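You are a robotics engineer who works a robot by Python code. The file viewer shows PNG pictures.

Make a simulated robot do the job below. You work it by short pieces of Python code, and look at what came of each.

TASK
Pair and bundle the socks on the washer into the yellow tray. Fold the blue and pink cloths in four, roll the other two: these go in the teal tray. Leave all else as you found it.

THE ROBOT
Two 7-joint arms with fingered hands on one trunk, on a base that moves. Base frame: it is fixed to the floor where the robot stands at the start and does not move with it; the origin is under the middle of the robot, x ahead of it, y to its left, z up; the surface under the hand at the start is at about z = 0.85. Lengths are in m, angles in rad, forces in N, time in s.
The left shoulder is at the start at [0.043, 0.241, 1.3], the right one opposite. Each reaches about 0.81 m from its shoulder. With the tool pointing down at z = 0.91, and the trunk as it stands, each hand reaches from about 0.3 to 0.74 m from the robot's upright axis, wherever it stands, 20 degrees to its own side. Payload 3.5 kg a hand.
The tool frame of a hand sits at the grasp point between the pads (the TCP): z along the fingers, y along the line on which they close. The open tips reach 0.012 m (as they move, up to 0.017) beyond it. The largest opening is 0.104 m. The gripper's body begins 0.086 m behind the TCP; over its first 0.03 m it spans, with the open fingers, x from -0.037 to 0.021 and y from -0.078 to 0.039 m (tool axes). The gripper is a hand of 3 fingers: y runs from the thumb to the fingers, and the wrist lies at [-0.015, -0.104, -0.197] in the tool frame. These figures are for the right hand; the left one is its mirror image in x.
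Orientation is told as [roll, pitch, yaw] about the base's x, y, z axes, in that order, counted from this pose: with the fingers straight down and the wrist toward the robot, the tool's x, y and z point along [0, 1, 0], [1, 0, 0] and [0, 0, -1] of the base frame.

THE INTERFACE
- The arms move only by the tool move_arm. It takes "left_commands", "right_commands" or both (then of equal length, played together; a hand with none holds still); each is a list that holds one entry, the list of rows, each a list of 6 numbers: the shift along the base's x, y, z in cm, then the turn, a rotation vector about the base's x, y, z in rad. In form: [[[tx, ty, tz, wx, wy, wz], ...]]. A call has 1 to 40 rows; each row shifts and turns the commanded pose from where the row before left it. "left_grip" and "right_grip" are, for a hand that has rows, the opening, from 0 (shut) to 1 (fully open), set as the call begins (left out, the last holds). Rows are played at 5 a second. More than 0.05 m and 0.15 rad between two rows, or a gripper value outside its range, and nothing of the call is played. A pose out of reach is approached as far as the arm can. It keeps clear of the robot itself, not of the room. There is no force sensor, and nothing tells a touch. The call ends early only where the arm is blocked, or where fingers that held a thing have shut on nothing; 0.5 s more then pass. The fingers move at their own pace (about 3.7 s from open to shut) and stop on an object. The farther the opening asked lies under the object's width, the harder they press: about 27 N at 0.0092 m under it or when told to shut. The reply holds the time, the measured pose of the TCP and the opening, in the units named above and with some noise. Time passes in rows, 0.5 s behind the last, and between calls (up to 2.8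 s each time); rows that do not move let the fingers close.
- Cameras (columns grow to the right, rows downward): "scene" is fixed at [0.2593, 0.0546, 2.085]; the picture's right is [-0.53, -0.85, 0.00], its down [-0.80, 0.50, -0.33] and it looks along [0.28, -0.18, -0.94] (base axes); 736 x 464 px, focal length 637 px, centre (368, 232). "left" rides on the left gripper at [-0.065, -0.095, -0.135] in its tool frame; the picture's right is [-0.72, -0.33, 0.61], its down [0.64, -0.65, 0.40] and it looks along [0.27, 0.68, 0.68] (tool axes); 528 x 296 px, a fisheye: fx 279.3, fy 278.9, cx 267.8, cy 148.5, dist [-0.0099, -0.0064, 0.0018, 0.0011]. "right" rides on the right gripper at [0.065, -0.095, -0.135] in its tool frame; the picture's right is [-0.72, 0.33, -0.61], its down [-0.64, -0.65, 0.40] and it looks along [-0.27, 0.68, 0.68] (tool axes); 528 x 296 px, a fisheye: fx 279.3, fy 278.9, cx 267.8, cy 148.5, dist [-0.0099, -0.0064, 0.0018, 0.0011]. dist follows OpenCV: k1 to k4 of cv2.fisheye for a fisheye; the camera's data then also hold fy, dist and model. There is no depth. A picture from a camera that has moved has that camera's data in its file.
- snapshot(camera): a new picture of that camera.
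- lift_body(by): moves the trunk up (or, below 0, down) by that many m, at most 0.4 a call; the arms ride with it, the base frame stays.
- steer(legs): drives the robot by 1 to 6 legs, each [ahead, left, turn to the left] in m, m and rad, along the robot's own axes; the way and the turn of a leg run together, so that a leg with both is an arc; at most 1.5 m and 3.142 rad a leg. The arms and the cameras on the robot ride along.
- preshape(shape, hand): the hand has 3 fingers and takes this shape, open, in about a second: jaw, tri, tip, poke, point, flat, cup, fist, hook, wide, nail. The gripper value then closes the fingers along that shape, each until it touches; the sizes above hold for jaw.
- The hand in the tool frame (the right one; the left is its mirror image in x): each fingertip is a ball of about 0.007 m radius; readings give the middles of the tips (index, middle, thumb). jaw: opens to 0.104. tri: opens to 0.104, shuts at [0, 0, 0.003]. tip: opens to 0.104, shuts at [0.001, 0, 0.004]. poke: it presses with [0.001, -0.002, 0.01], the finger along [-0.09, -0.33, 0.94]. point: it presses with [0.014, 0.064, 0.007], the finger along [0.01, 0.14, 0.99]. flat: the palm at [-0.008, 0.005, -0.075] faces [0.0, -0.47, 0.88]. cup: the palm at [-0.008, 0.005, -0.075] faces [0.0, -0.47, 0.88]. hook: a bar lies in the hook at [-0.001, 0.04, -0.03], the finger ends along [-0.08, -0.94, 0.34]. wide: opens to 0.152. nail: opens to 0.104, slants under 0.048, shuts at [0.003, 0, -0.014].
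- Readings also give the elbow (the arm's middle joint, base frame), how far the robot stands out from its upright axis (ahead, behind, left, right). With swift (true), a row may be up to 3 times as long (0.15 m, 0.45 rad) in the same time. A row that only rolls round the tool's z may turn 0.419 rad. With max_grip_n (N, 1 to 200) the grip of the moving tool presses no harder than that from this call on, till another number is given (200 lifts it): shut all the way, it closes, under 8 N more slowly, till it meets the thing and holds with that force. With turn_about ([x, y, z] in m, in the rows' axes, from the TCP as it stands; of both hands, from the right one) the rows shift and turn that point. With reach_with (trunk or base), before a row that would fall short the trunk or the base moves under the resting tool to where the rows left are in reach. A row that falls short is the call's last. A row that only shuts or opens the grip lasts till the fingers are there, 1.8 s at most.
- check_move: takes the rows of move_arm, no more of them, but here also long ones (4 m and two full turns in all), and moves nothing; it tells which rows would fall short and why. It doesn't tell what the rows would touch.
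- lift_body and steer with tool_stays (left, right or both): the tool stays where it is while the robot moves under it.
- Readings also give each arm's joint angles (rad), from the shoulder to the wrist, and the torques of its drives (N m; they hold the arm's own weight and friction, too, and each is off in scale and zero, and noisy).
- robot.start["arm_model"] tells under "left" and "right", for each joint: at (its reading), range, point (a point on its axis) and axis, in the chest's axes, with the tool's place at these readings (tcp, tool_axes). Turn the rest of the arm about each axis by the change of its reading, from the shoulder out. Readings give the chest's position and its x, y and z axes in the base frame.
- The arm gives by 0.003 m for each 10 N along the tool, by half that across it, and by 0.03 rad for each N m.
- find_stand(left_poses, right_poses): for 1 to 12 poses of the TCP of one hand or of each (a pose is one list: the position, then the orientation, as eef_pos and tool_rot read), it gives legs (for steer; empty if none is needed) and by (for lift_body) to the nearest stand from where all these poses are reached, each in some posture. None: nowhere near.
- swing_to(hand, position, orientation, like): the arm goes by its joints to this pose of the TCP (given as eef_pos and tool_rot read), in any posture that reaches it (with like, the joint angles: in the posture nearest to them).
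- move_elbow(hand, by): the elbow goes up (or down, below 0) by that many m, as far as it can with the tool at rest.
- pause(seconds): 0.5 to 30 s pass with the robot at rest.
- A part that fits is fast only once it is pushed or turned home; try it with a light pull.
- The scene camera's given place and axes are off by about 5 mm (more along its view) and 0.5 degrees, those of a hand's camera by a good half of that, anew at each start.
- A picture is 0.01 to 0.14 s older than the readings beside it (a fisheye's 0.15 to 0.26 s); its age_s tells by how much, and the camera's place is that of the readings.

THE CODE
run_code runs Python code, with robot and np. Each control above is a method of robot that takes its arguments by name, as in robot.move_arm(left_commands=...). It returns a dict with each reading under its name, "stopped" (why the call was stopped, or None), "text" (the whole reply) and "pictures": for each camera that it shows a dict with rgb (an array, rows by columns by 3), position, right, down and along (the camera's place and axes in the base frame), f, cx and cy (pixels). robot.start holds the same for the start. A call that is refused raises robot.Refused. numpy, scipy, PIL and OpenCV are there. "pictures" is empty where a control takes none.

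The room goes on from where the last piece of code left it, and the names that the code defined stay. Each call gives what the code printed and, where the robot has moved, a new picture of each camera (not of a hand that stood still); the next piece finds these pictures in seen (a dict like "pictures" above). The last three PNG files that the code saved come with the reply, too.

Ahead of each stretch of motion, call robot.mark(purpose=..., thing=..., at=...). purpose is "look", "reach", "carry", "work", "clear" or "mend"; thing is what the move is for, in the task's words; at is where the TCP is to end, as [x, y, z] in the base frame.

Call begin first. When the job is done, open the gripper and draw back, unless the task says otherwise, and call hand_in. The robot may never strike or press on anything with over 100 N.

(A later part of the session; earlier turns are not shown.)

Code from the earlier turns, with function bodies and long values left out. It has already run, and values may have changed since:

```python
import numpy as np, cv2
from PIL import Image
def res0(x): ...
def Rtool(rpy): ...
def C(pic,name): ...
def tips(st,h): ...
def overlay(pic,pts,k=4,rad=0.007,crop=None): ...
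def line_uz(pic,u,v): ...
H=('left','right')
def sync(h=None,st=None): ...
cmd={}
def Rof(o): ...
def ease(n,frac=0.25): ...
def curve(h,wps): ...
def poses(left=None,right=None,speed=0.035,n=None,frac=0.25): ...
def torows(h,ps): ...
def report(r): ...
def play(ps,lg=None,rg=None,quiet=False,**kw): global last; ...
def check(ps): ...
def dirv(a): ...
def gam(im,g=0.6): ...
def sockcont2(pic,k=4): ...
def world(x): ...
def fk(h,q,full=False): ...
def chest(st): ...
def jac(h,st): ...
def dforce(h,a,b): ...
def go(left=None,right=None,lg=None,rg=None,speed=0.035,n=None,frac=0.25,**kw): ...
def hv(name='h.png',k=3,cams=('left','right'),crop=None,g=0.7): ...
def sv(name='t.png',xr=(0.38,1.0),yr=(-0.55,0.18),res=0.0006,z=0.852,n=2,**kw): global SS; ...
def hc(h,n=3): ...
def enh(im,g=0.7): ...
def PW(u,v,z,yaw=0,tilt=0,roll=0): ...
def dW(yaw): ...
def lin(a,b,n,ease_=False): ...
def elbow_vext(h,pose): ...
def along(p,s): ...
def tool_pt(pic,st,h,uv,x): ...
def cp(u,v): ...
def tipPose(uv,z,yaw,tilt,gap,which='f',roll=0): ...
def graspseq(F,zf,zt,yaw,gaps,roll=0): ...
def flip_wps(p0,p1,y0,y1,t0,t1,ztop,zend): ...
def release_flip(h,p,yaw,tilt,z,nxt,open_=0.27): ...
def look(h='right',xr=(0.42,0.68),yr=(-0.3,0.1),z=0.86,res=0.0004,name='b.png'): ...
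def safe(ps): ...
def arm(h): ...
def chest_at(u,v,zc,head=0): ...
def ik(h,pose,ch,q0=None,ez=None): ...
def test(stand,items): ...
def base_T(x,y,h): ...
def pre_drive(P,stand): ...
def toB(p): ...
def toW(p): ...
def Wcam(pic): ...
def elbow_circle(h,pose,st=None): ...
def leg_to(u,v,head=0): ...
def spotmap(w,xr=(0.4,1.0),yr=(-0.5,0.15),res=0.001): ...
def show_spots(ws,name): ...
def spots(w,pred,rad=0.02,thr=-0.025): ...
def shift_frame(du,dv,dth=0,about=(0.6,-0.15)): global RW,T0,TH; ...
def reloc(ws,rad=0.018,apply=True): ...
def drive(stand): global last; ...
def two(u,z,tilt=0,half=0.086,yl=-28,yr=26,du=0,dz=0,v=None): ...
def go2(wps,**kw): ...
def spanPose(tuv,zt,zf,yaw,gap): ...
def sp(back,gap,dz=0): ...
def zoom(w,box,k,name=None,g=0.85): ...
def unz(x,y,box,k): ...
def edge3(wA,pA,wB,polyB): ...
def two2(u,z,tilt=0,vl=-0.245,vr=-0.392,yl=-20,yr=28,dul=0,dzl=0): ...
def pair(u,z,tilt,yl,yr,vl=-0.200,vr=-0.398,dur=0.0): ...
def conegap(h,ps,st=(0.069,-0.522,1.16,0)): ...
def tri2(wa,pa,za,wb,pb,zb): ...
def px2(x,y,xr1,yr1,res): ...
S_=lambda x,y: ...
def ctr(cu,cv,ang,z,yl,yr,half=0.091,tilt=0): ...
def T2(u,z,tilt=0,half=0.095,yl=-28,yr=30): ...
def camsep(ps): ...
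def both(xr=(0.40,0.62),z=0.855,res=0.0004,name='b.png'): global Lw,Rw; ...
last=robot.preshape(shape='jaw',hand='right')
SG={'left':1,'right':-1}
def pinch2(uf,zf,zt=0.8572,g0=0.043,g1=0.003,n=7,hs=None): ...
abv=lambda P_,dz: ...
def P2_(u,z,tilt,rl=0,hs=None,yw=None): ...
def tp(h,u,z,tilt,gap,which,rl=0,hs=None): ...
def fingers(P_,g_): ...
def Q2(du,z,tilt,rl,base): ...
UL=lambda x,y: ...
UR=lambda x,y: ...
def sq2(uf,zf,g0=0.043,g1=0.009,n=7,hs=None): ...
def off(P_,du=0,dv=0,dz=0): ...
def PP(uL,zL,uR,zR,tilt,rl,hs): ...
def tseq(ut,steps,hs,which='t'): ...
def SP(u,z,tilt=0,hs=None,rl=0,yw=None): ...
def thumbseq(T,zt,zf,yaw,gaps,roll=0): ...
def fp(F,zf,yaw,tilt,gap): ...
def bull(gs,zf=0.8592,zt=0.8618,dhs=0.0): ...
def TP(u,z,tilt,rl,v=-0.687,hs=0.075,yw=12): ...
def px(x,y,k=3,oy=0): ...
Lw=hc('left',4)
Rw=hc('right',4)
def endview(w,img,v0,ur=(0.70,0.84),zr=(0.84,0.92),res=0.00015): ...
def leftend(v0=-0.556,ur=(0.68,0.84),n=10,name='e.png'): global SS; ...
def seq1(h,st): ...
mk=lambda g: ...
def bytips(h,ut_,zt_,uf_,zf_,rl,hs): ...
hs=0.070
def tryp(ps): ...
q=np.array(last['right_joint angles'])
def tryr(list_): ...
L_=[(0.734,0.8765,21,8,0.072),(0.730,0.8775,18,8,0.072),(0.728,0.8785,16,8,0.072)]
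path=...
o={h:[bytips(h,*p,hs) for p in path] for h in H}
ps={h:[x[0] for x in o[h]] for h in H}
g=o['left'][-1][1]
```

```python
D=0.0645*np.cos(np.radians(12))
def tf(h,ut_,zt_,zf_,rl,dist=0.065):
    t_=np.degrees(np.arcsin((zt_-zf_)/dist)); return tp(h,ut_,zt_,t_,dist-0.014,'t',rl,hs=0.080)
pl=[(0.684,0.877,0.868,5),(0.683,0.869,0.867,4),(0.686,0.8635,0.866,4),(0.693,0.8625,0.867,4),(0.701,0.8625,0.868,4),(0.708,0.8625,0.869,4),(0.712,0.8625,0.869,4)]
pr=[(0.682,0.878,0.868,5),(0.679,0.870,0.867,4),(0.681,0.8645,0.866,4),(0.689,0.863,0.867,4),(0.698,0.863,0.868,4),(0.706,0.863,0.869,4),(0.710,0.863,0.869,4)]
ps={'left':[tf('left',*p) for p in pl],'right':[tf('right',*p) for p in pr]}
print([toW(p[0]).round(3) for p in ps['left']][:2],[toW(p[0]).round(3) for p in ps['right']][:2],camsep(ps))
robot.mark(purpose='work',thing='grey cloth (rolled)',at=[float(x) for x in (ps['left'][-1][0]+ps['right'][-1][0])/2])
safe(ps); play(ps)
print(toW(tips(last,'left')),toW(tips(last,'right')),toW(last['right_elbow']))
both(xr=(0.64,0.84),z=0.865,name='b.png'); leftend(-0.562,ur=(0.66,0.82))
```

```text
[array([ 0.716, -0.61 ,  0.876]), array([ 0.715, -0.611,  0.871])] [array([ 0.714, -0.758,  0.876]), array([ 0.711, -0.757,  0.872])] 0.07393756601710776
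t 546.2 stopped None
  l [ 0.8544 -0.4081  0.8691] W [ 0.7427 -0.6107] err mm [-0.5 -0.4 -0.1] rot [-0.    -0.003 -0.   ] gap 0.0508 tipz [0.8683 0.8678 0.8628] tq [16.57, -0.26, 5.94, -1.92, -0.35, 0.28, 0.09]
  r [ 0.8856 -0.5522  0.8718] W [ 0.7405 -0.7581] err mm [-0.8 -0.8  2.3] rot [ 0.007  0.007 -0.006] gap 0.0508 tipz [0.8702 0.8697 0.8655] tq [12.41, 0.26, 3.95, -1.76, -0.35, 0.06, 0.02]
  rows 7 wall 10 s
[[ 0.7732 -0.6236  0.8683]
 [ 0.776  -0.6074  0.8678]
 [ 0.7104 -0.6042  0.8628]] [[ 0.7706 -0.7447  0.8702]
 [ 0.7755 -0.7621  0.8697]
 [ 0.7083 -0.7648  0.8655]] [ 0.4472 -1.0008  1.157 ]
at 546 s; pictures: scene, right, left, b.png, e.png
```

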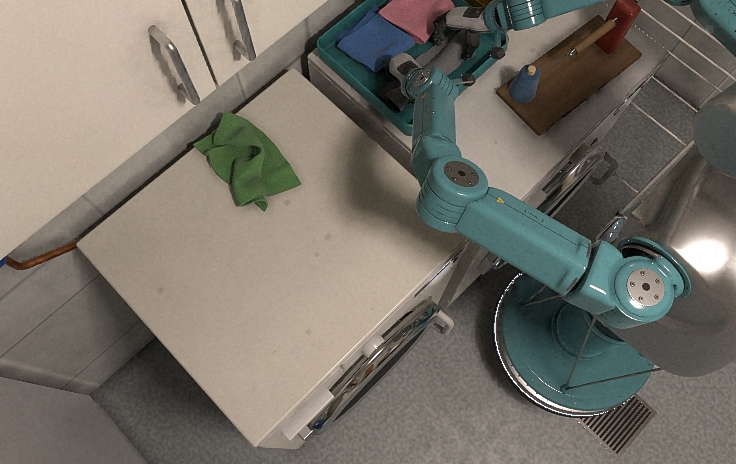

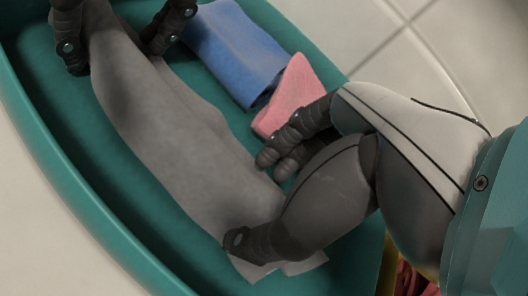

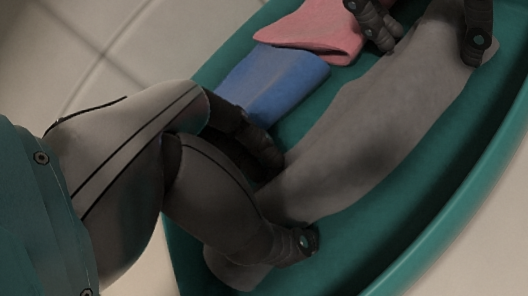

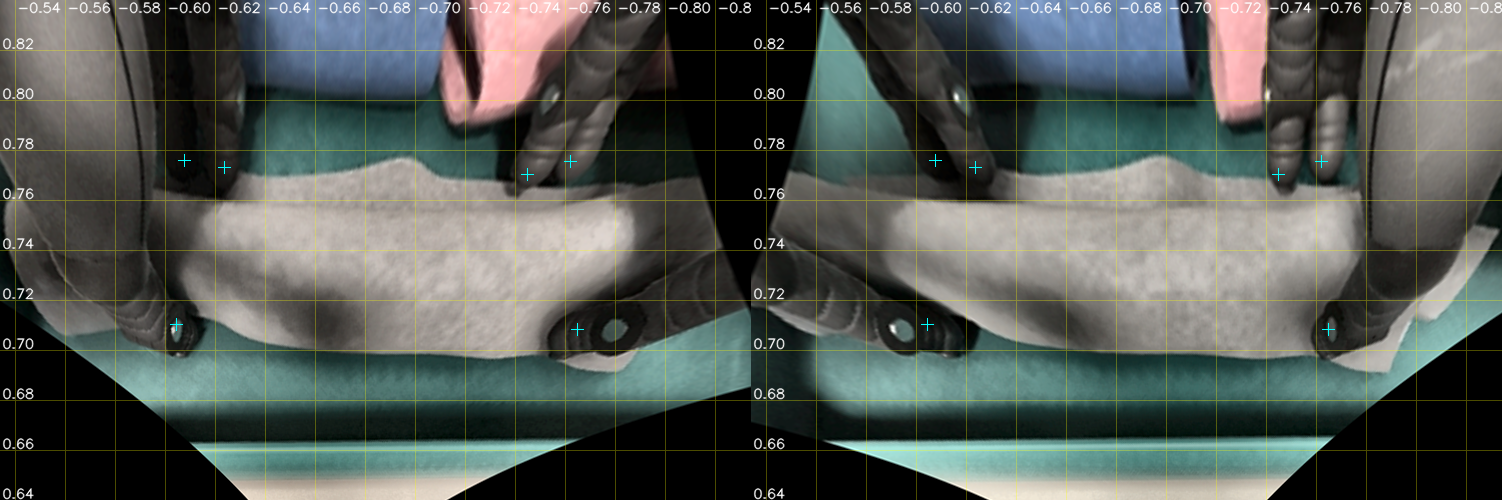

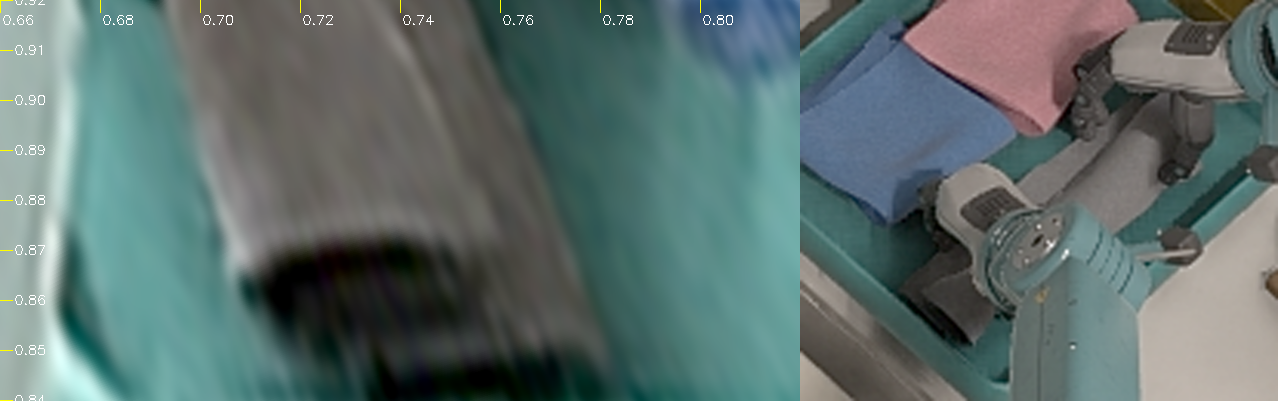

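```python
pl=[(0.709,0.872,0.882,4),(0.701,0.878,0.889,4),(0.692,0.878,0.889,4),(0.688,0.871,0.882,4),(0.688,0.865,0.876,4),(0.688,0.8612,0.8722,4)]
pr=[(0.708,0.874,0.884,4),(0.699,0.881,0.891,4),(0.689,0.880,0.890,4),(0.685,0.872,0.882,4),(0.685,0.865,0.876,4),(0.685,0.8612,0.8722,4)]
ps={'left':[tf('left',*p) for p in pl],'right':[tf('right',*p) for p in pr]}
print(conegap('right',ps['right']),camsep(ps))
robot.mark(purpose='reach',thing='grey cloth (rolled)',at=[float(x) for x in (ps['left'][-1][0]+ps['right'][-1][0])/2])
safe(ps); play(ps)
print(toW(tips(last,'left')),toW(tips(last,'right')),toW(last['right_elbow']))
both(xr=(0.64,0.84),z=0.865,name='b.png'); leftend(-0.562,ur=(0.66,0.82))
```

```text
[array([ 0.615, -0.813,  1.06 ]), array([ 0.606, -0.813,  1.067]), array([ 0.596, -0.813,  1.066]), array([ 0.592, -0.813,  1.058]), array([ 0.589, -0.814,  1.049]), array([ 0.589, -0.814,  1.045])] 0.08688791729308577
t 547.7 stopped None
  l [ 0.8307 -0.4137  0.8709] W [ 0.7184 -0.6108] err mm [-0.3 -0.6  0.8] rot [ 0.002 -0.006  0.   ] gap 0.051 tipz [0.8724 0.872  0.8622] tq [14.51, -0.5, 6.04, -1.51, -0.3, 0.22, 0.01]
  r [ 0.8613 -0.5574  0.8712] W [ 0.7156 -0.7577] err mm [-0.2 -0.   1.1] rot [ 0.008  0.006 -0.005] gap 0.0503 tipz [0.8721 0.8717 0.8624] tq [12.02, -0.56, 4.83, -1.55, -0.23, 0.02, -0.03]
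  rows 6 wall 8 s
[[ 0.7488 -0.6237  0.8724]
 [ 0.7516 -0.6075  0.872 ]
 [ 0.6865 -0.6044  0.8622]] [[ 0.7457 -0.7443  0.8721]
 [ 0.7507 -0.7616  0.8717]
 [ 0.684  -0.7642  0.8624]] [ 0.4413 -1.0261  1.155 ]
at 548 s; pictures: scene, right, left, b.png, e.png
```

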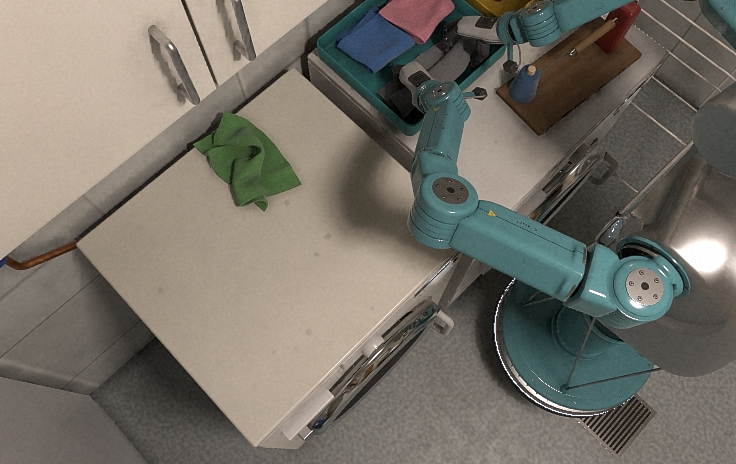

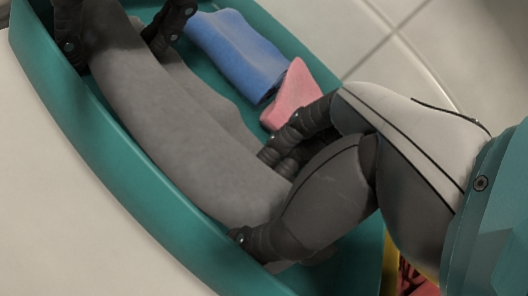

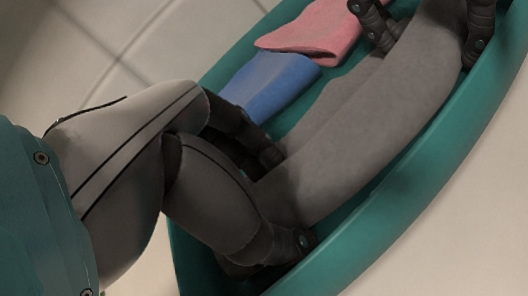

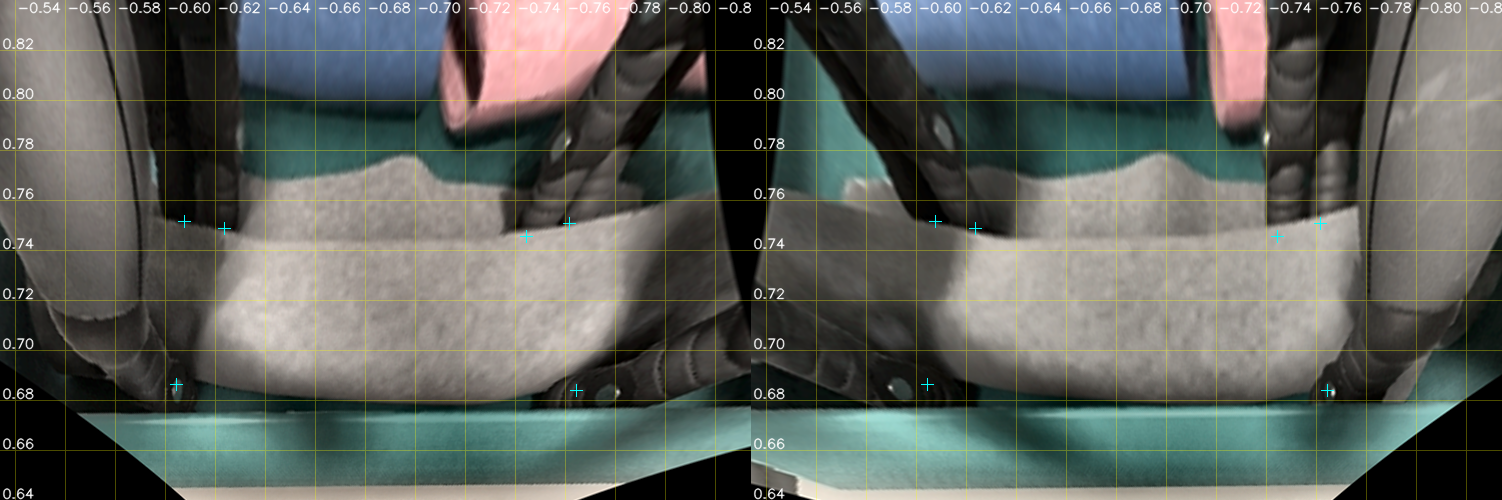

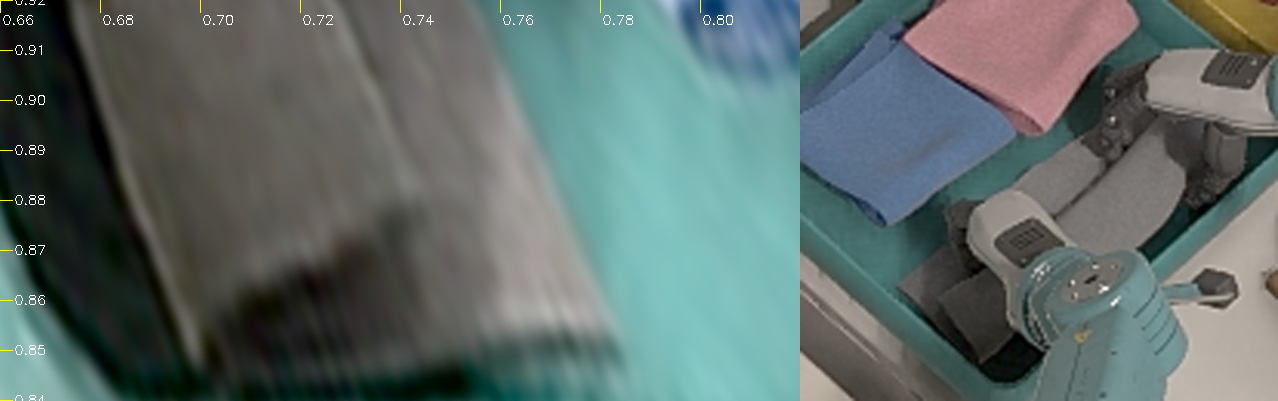

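```python
pl=[(0.694,0.8622,0.872,4),(0.702,0.8625,0.873,4),(0.704,0.866,0.877,4),(0.701,0.878,0.889,4),(0.697,0.891,0.902,4)]
pr=[(0.692,0.8622,0.872,4),(0.701,0.8625,0.873,4),(0.703,0.866,0.877,4),(0.700,0.878,0.889,4),(0.697,0.891,0.902,4)]
pl[3]=(0.703,0.878,0.889,4); pr[3]=(0.702,0.878,0.889,4); pl[4]=(0.701,0.892,0.903,4); pr[4]=(0.700,0.892,0.903,4)
ps={'left':[tf('left',*p) for p in pl],'right':[tf('right',*p) for p in pr]}
robot.mark(purpose='mend',thing='grey cloth (rolled)',at=[float(x) for x in (ps['left'][-1][0]+ps['right'][-1][0])/2])
safe(ps); play(ps)
print(toW(tips(last,'left')),toW(tips(last,'right')),toW(last['right_elbow']))
both(xr=(0.64,0.84),z=0.872,name='b.png'); leftend(-0.562,ur=(0.66,0.82))
```

```text
t 549.1 stopped None
  l [ 0.8432 -0.4106  0.9002] W [ 0.7313 -0.6106] err mm [-0.4 -0.4 -0.7] rot [0.004 0.001 0.   ] gap 0.0511 tipz [0.9015 0.9011 0.8917] tq [15.93, -0.5, 6.45, -1.83, -0.31, 0.19, 0.01]
  r [ 0.8759 -0.5543  0.9004] W [ 0.7305 -0.758 ] err mm [-0.2 -0.3 -0.5] rot [ 0.006 -0.001 -0.004] gap 0.0512 tipz [0.9015 0.9012 0.8918] tq [15.12, 0.58, 5.86, -1.7, -0.37, 0.07, 0.05]
  rows 5 wall 8 s
[[ 0.7617 -0.6235  0.9015]
 [ 0.7645 -0.6073  0.9011]
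 [ 0.6994 -0.6042  0.8917]] [[ 0.7606 -0.7445  0.9015]
 [ 0.7656 -0.7619  0.9012]
 [ 0.698  -0.7642  0.8918]] [ 0.4417 -1.02    1.175 ]
at 549 s; pictures: scene, right, left, b.png, e.png
```

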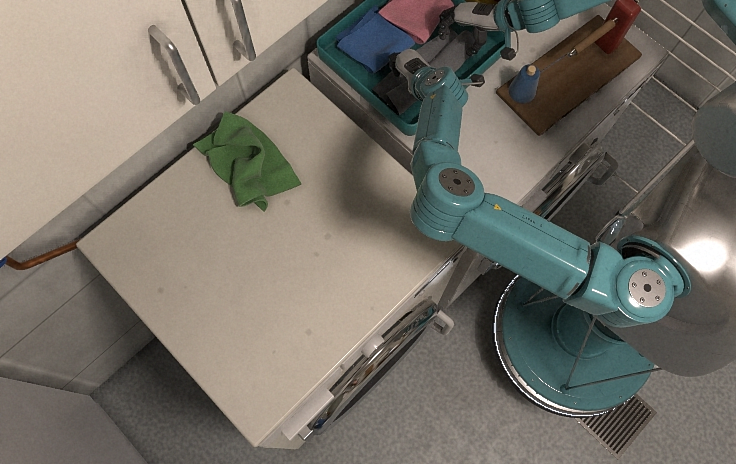

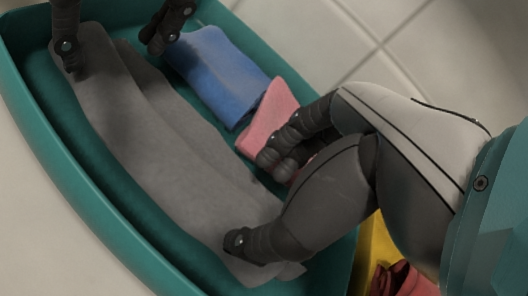

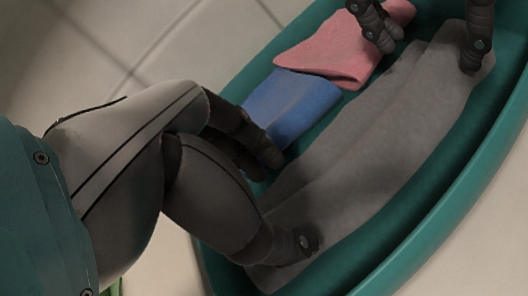

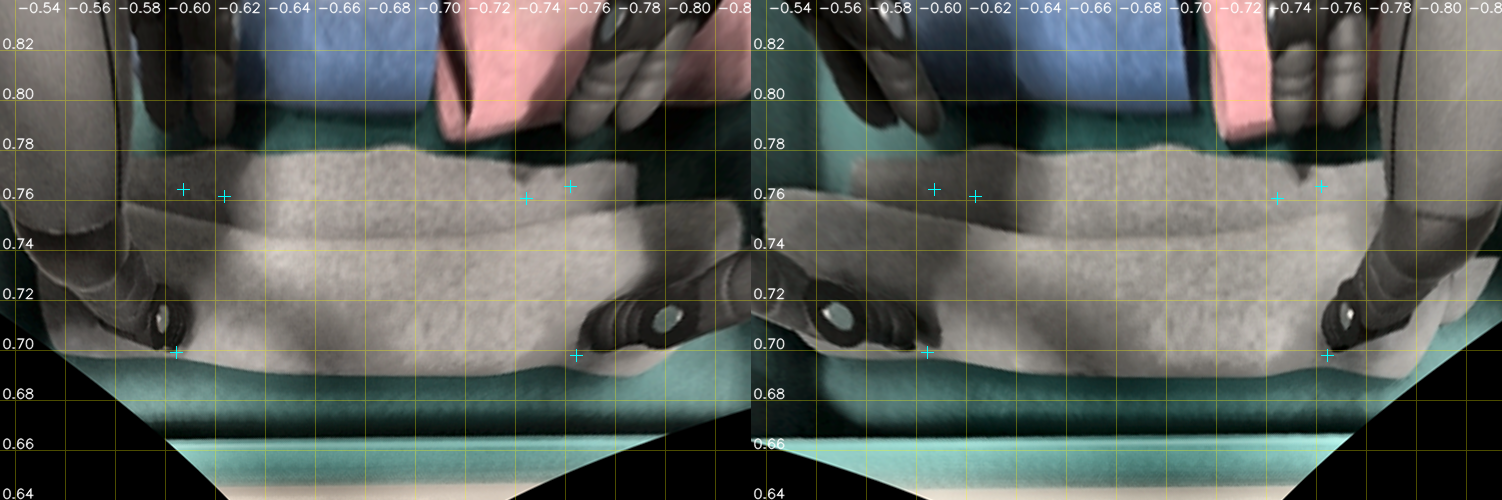

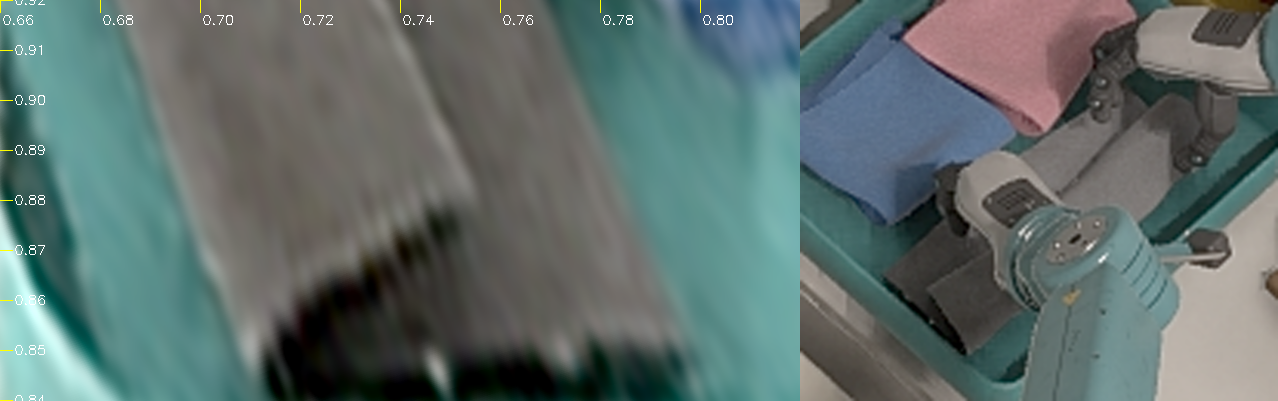

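```python
pl=[(0.695,0.894,0.904,4,0.060),(0.689,0.893,0.903,4,0.056),(0.686,0.887,0.897,4,0.056),(0.685,0.877,0.887,4,0.056),(0.685,0.867,0.877,4,0.056),(0.685,0.8618,0.872,4,0.056)]
ps={h:[tf(h,*p) for p in pl] for h in H}
robot.mark(purpose='reach',thing='grey cloth (rolled)',at=[float(x) for x in (ps['left'][-1][0]+ps['right'][-1][0])/2])
safe(ps); play(ps,lg=0.042/0.104,rg=0.042/0.104)
print(toW(tips(last,'left')),toW(tips(last,'right')),toW(last['right_elbow']))
both(xr=(0.64,0.84),z=0.868,name='b.png'); leftend(-0.562,ur=(0.66,0.82))
```

```text
t 550.9 stopped None
  l [ 0.8238 -0.4144  0.8717] W [ 0.7115 -0.6099] err mm [ 0.3 -0.5  1.4] rot [ 0.002 -0.009  0.   ] gap 0.0407 tipz [0.8734 0.8728 0.8628] tq [13.06, -0.6, 5.13, -1.28, -0.19, 0.19, 0.01]
  r [ 0.8575 -0.5594  0.8714] W [ 0.7115 -0.7588] err mm [ 0.1 -0.1  1.1] rot [ 0.008  0.004 -0.002] gap 0.0414 tipz [0.8734 0.872  0.8631] tq [11.95, 0.09, 4.49, -1.03, -0.17, 0.08, 0.02]
  rows 6 wall 8 s
[[ 0.7373 -0.6215  0.8734]
 [ 0.7398 -0.6052  0.8728]
 [ 0.6839 -0.6041  0.8628]] [[ 0.7377 -0.7469  0.8734]
 [ 0.7414 -0.7634  0.872 ]
 [ 0.6844 -0.7647  0.8631]] [ 0.4397 -1.0288  1.158 ]
at 551 s; pictures: scene, right, left, b.png, e.png
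```

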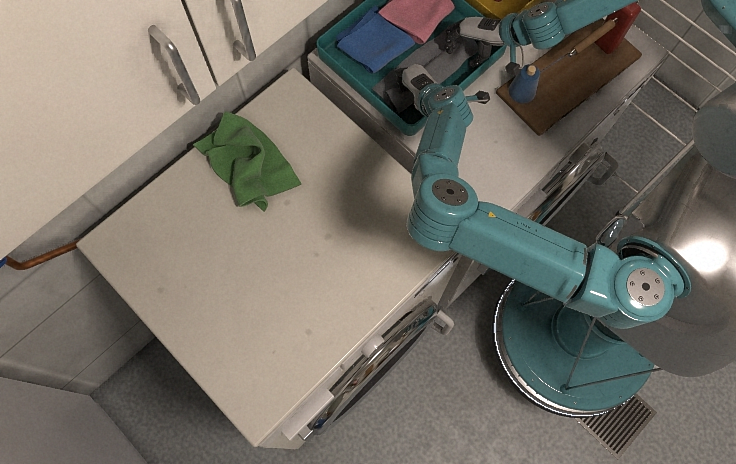

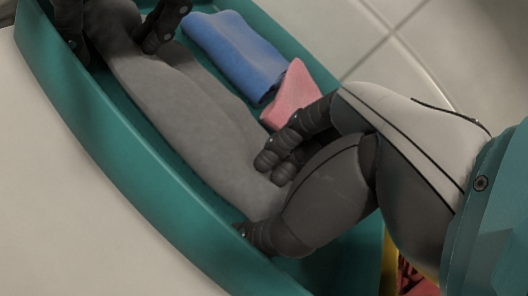

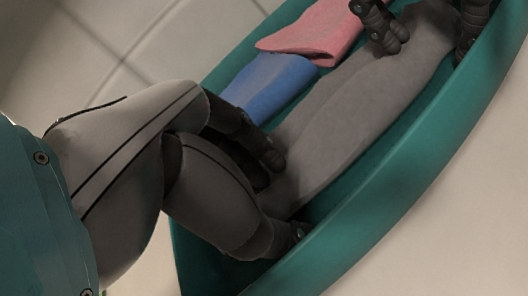

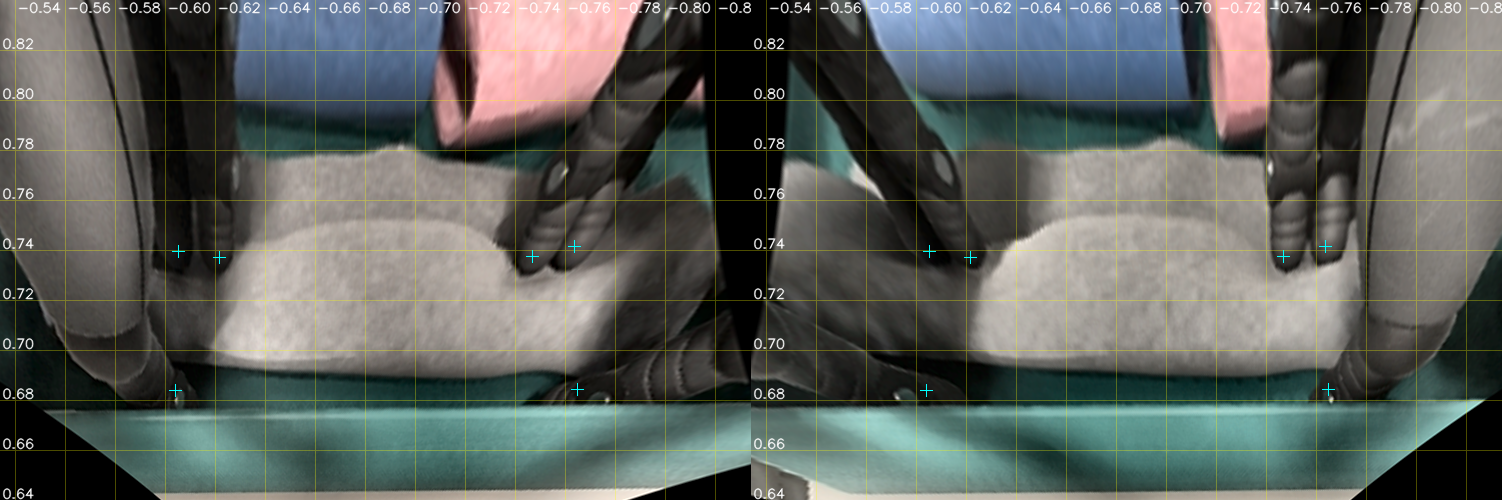

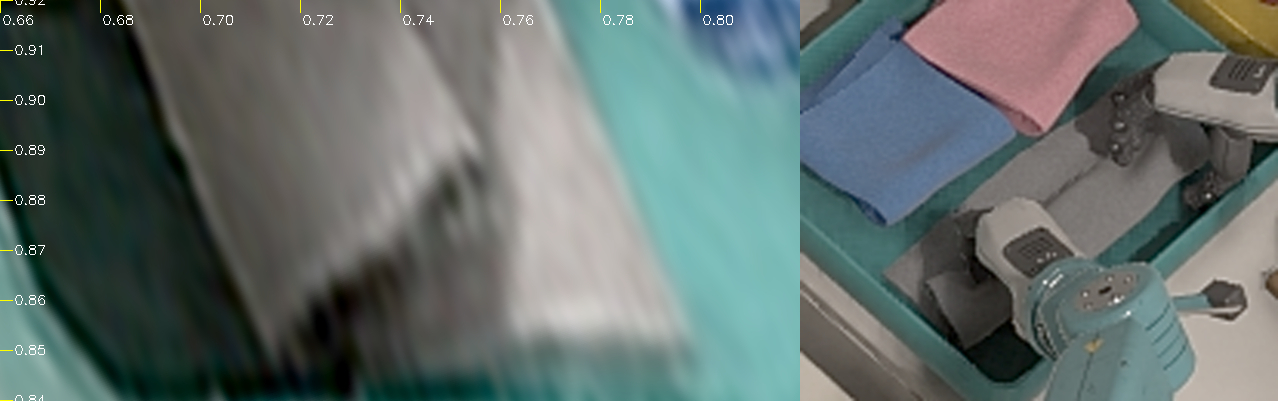

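```python
gs=np.linspace(0.042,0.010,8)[1:]
uf={'left':0.7386,'right':0.7395}; hf=0.0705
ps={h:[tp(h,uf[h],0.8725,max(-12,-np.degrees(np.arcsin((0.8725-0.8622)/(g_+0.014)))),g_,'f',4,hs=hf) for g_ in gs] for h in H}
print([toW(ps[h][0][0])-toW(cmd[h][0]) for h in H],conegap('right',ps['right'])[-1],camsep(ps))
robot.mark(purpose='work',thing='grey cloth (rolled)',at=[float(x) for x in (ps['left'][-1][0]+ps['right'][-1][0])/2])
safe(ps); play(ps,lg=0,rg=0,max_grip_n=8)
print(last['left_fingertips'],last['right_fingertips'],toW(last['right_elbow']))
both(xr=(0.64,0.84),z=0.868,name='b.png'); leftend(-0.562,ur=(0.66,0.82))
```

```text
[array([0.002 , 0.0015, 0.0004]), array([ 0.0029, -0.0015,  0.0004])] [ 0.594 -0.815  1.043] 0.08891302635937959
t 552.9 stopped None
  l [ 0.8382 -0.4123  0.8753] W [ 0.726  -0.6111] err mm [-0.3 -0.5  1.9] rot [ 0.004 -0.003 -0.001] gap 0.0042 tipz [0.873  0.8715 0.8682] tq [13.18, 0.33, 4.3, -1.5, -0.09, -0.23, -0.03]
  r [ 0.872  -0.5546  0.875 ] W [ 0.7267 -0.7574] err mm [-0.7 -0.2  1.6] rot [ 0.011 -0.002 -0.001] gap 0.0053 tipz [0.8735 0.8708 0.8673] tq [12.28, 0.12, 4.24, -1.55, -0.11, -0.17, -0.03]
  rows 7 wall 14 s
[[-0.0067, 0.0089, 0.0047], [0.0117, 0.0114, 0.0056], [-0.0008, -0.0181, 0.0034]] [[0.0064, 0.008, 0.0038], [-0.0111, 0.0075, 0.0051], [-0.0007, -0.0186, 0.0038]] [ 0.4408 -1.0239  1.154 ]
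at 553 s; pictures: scene, right, left, b.png, e.png
```

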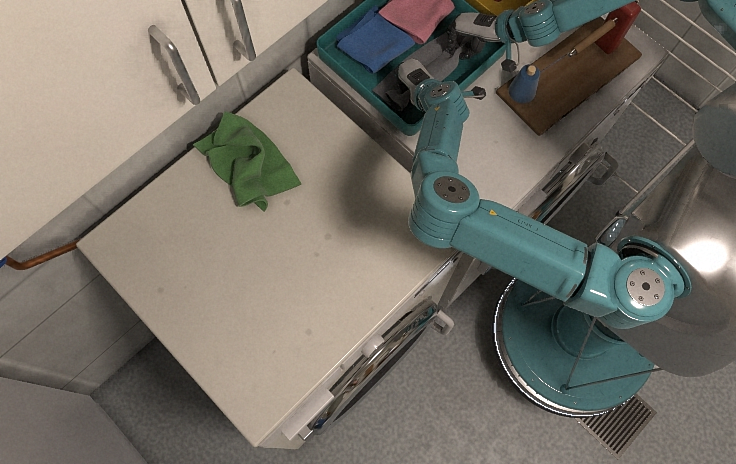

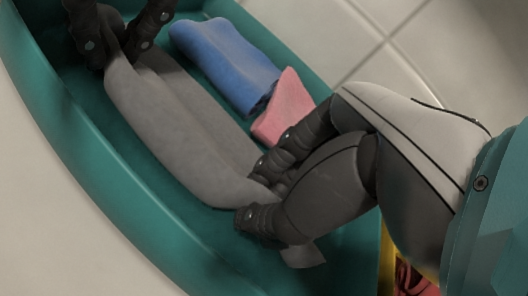

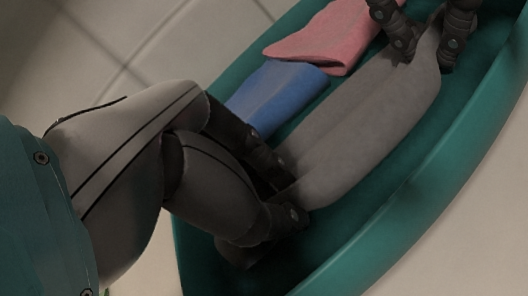

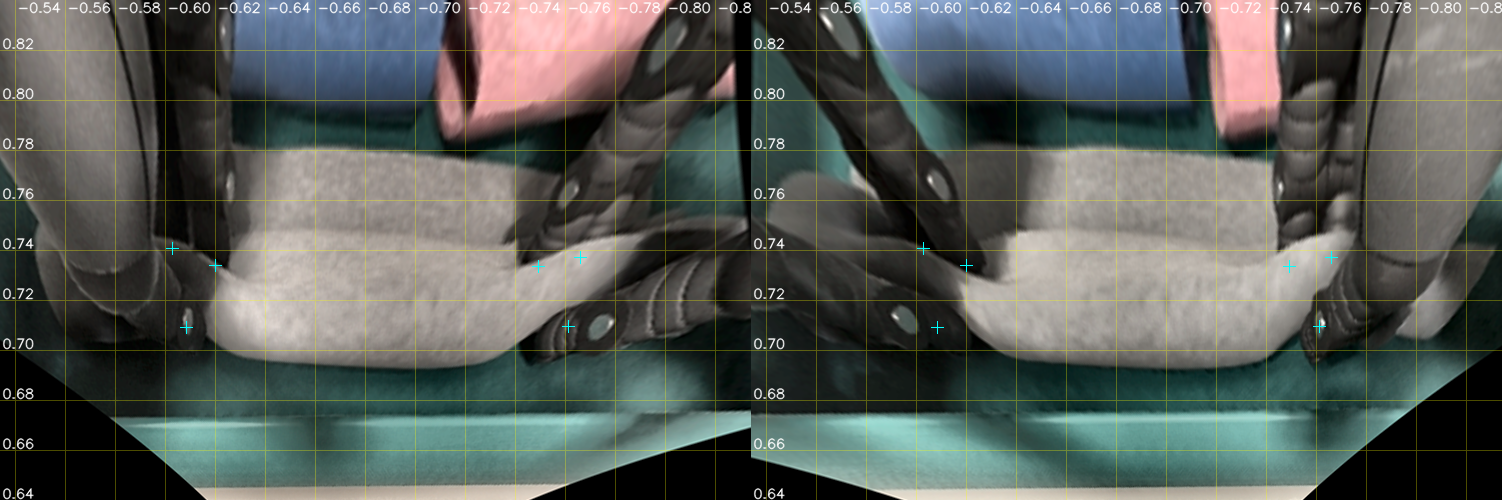

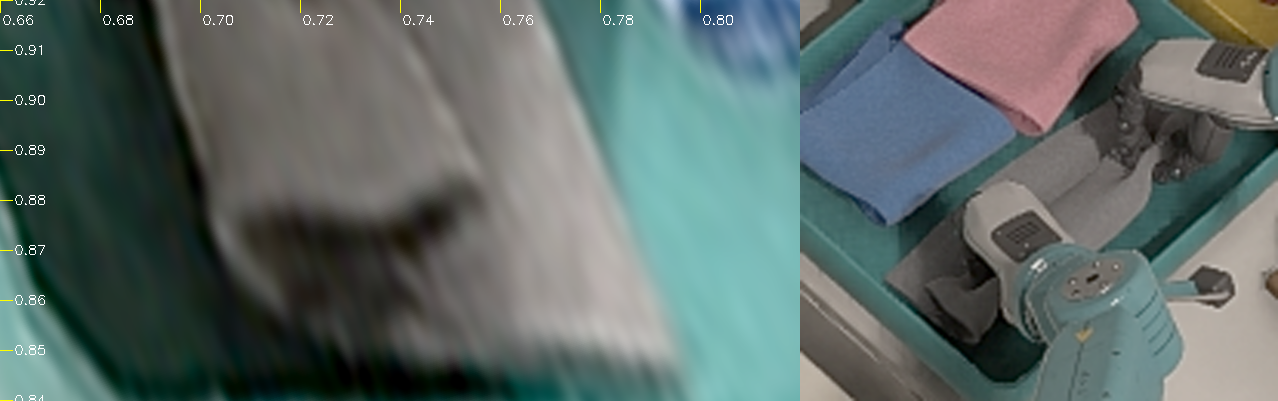

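```python
wp=[PP(0.727,0.884,0.727,0.884,-2,5,0.076),PP(0.725,0.894,0.725,0.894,12,8,0.078),PP(0.720,0.895,0.720,0.895,22,10,0.079)]
robot.mark(purpose='work',thing='grey cloth (rolled)',at=[float(x) for x in (wp[-1][0][0]+wp[-1][1][0])/2])
b=toW(np.r_[last['robot x, y, heading'][:2],0])
def reachd(h,P):
    c=np.array(last['chest position']); Rc=np.array(last['chest axes']).T
    sh=c+Rc@np.array([0.02,0.2405*SG[h],0]); w=P[0]+P[1]@np.array([-0.015*(-SG[h]),-0.104,-0.197]); return np.linalg.norm(w-sh)
print([round(reachd(h,P),4) for h,P in zip(H,PP(0.7296,0.8773,0.7296,0.8773,21,8,0.072))],[[round(reachd(h,P),4) for h,P in zip(H,w)] for w in wp])
ps=poses([w[0] for w in wp],[w[1] for w in wp],n=8); print(camsep(ps)); safe(ps); play(ps)
print(last['left_fingertips'],last['right_fingertips'],last['right_joint angles'])
both(xr=(0.64,0.84),z=0.868,name='b.png'); leftend(-0.562,ur=(0.66,0.82))
```

```text
[np.float64(0.5752), np.float64(0.5827)] [[np.float64(0.4924), np.float64(0.5004)], [np.float64(0.5352), np.float64(0.5424)], [np.float64(0.5665), np.float64(0.5733)]]
0.08939554029621236
t 555.5 stopped None
  l [ 0.8308 -0.4111  0.8948] W [ 0.7191 -0.6083] err mm [-0.1 -3.4 -0.2] rot [-0.003 -0.007 -0.006] gap 0.0 tipz [0.8894 0.8866 0.897 ] tq [17.77, 1.61, 2.72, -2.75, -0.86, -0.18, -0.09]
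  r [ 0.8656 -0.56    0.8947] W [ 0.7192 -0.7612] err mm [-1.2  1.6 -0.3] rot [ 0.013  0.    -0.008] gap 0.0017 tipz [0.8902 0.8876 0.8977] tq [16.79, 2.54, 2.57, -2.63, -0.64, -0.27, -0.15]
  rows 8 wall 14 s
[[-0.0062, 0.0054, 0.0048], [0.0112, 0.0065, 0.0043], [-0.0021, -0.0144, 0.0038]] [[0.0072, 0.0061, 0.0038], [-0.011, 0.0047, 0.0038], [0.0012, -0.0174, 0.004]] [1.721, 0.063, -1.805, 0.609, 1.813, -1.117, 0.403]
at 556 s; pictures: scene, right, left, b.png, e.png
```

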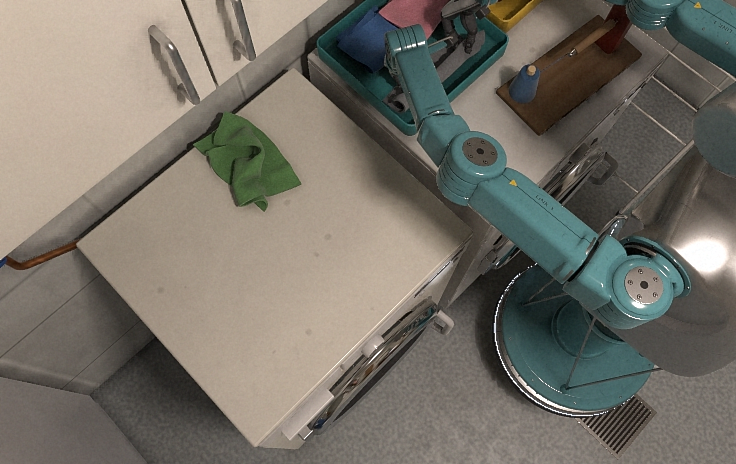

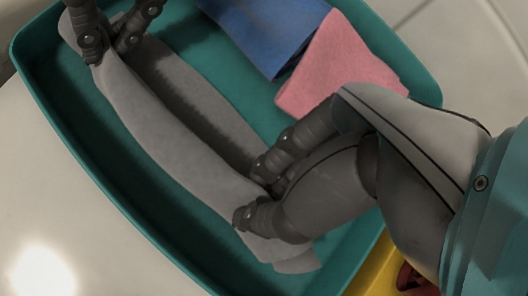

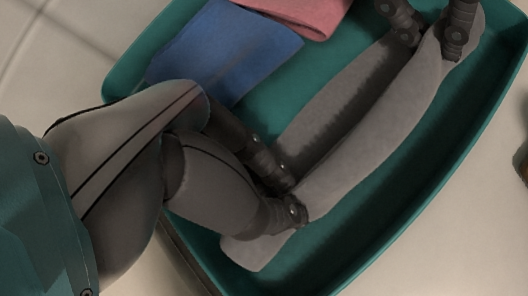

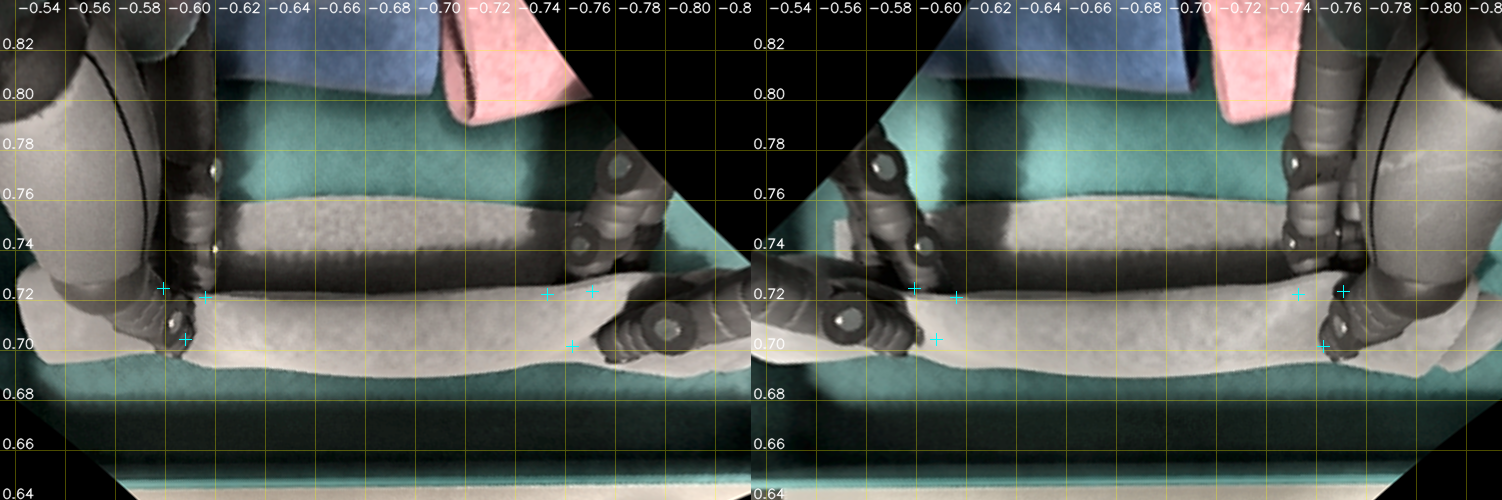

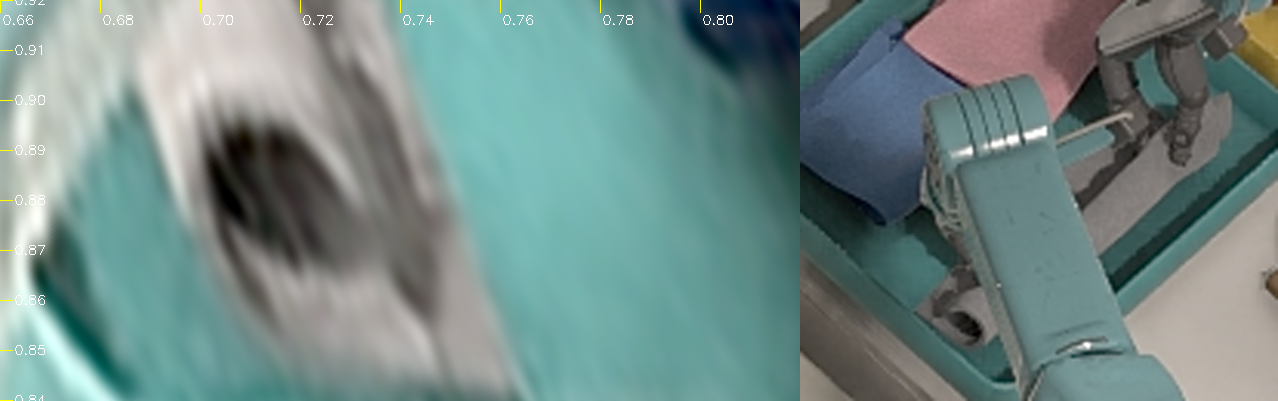

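```python
wp=[PP(0.722,0.886,0.722,0.886,21,9,0.076),PP(0.727,0.880,0.727,0.880,19,8,0.074),PP(0.743,0.879,0.743,0.879,14.5,7,0.073)]
print([[round(reachd(h,P),4) for h,P in zip(H,w)] for w in wp])
sync()
robot.mark(purpose='work',thing='grey cloth (rolled)',at=[float(x) for x in (wp[-1][0][0]+wp[-1][1][0])/2])
ps=poses([w[0] for w in wp],[w[1] for w in wp],n=7); print(camsep(ps),max(reachd('right',p) for p in ps['right'])); safe(ps); play(ps)
print(toW(tips(last,'left')),toW(tips(last,'right')),last['right_joint angles'])
both(xr=(0.64,0.84),z=0.865,name='b.png'); leftend(-0.562,ur=(0.66,0.82))
```

```text
[[np.float64(0.5654), np.float64(0.5726)], [np.float64(0.5639), np.float64(0.5714)], [np.float64(0.5635), np.float64(0.571)]]
0.07510503577647833 0.5723859170471733
t 557.5 stopped None
  l [ 0.8541 -0.4063  0.8796] W [ 0.7429 -0.6089] err mm [-0.6  2.   0.6] rot [0.003 0.005 0.003] gap 0.0 tipz [0.8741 0.872  0.8799] tq [17.0, 1.01, 3.29, -1.99, -0.45, 0.28, 0.01]
  r [ 0.8886 -0.5524  0.8796] W [ 0.7433 -0.759 ] err mm [ 0.8 -1.9  0.6] rot [-0.005 -0.    -0.002] gap 0.0 tipz [0.8744 0.8728 0.8803] tq [16.01, 1.49, 2.86, -1.84, -0.29, 0.07, -0.04]
  rows 7 wall 12 s
[[ 0.7462 -0.6174  0.8741]
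 [ 0.75   -0.5997  0.872 ]
 [ 0.7278 -0.6083  0.8799]] [[ 0.7456 -0.7516  0.8744]
 [ 0.7491 -0.7689  0.8728]
 [ 0.7256 -0.761   0.8803]] [1.696, 0.038, -1.831, 0.6, 1.717, -0.99, 0.414]
at 557 s; pictures: scene, right, left, b.png, e.png
```

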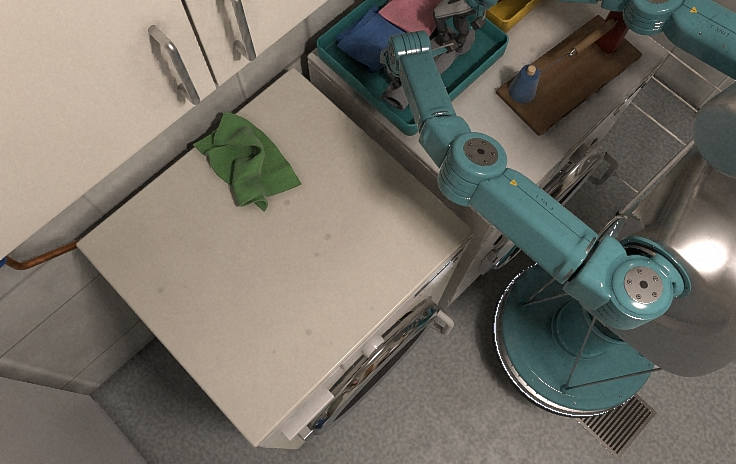

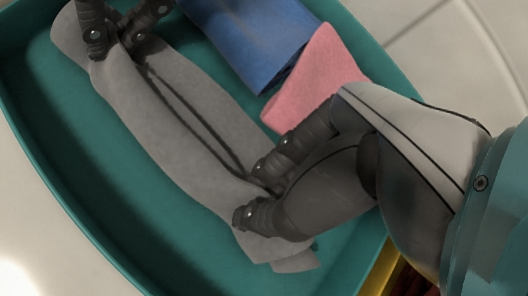

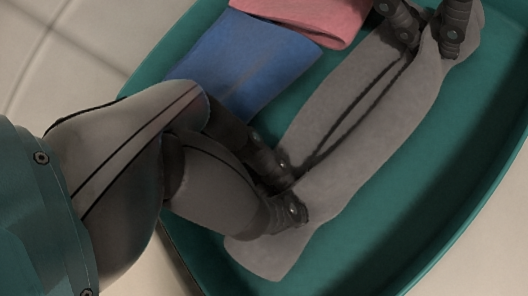

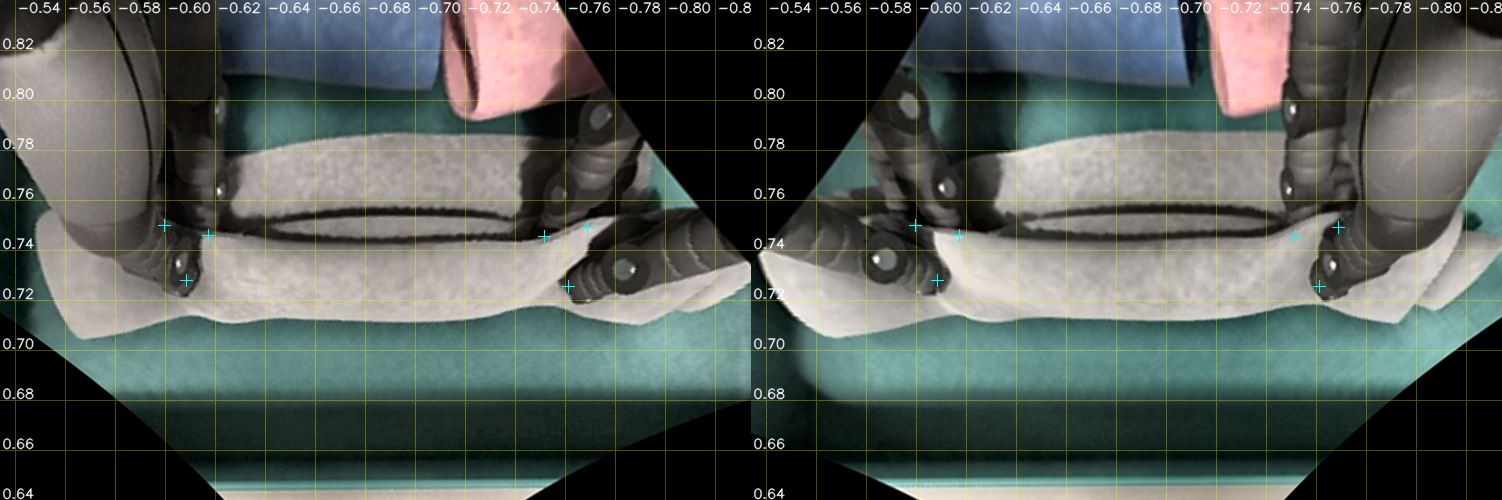

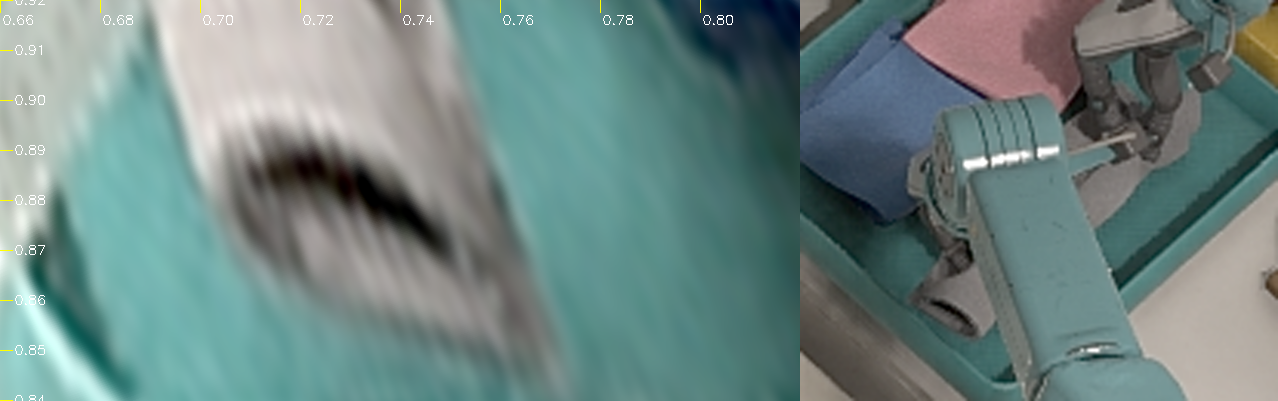

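```python
hs=0.073
path=[(0.728,0.881,0.753,0.876,7),(0.728,0.882,0.759,0.880,6),(0.727,0.885,0.764,0.886,5),(0.725,0.890,0.766,0.894,4),(0.722,0.897,0.762,0.904,4),(0.714,0.901,0.754,0.910,4)]
o={h:[bytips(h,*p,hs) for p in path] for h in H}
print([(round(g,3),round(t,1)) for _,g,t in o['left']])
ps={h:[x[0] for x in o[h]] for h in H}; g=0.030
robot.mark(purpose='mend',thing='grey cloth (rolled)',at=[float(x) for x in (ps['left'][-1][0]+ps['right'][-1][0])/2])
safe(ps); play(ps,lg=g/0.104,rg=g/0.104,max_grip_n=20)
print(toW(tips(last,'left')),toW(tips(last,'right')))
both(xr=(0.64,0.84),z=0.868,name='b.png'); leftend(-0.562,ur=(0.66,0.82))
Image.fromarray(np.vstack([np.array(Image.fromarray(enh(w['rgb'])).resize((1320,740),Image.BICUBIC)) for w in (Lw,Rw)])).save('h.png')
```

```text
[(np.float64(0.012), np.float64(11.1)), (np.float64(0.018), np.float64(3.6)), (np.float64(0.024), np.float64(-1.5)), (np.float64(0.028), np.float64(-5.5)), (np.float64(0.027), np.float64(-9.7)), (np.float64(0.028), np.float64(-12.4))]
t 559.2 stopped None
  l [ 0.8443 -0.4036  0.9093] W [ 0.7339 -0.604 ] err mm [0.1 2.4 0.4] rot [0.002 0.001 0.007] gap 0.0323 tipz [0.9103 0.9102 0.9017] tq [15.0, -0.28, 6.31, -1.99, -0.35, 0.26, 0.03]
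  r [ 0.8807 -0.5597  0.9095] W [ 0.734  -0.7643] err mm [ 1.3 -2.5  0.6] rot [-0.006  0.001 -0.003] gap 0.03 tipz [0.9111 0.9095 0.9018] tq [14.1, 0.33, 5.75, -2.48, -0.41, 0.13, 0.06]
  rows 6 wall 8 s
[[ 0.7553 -0.615   0.9103]
 [ 0.7585 -0.5979  0.9102]
 [ 0.7113 -0.5994  0.9017]] [[ 0.7555 -0.7535  0.9111]
 [ 0.7583 -0.771   0.9095]
 [ 0.7129 -0.7686  0.9018]]
at 560 s; pictures: scene, right, left, b.png, e.png, h.png
```

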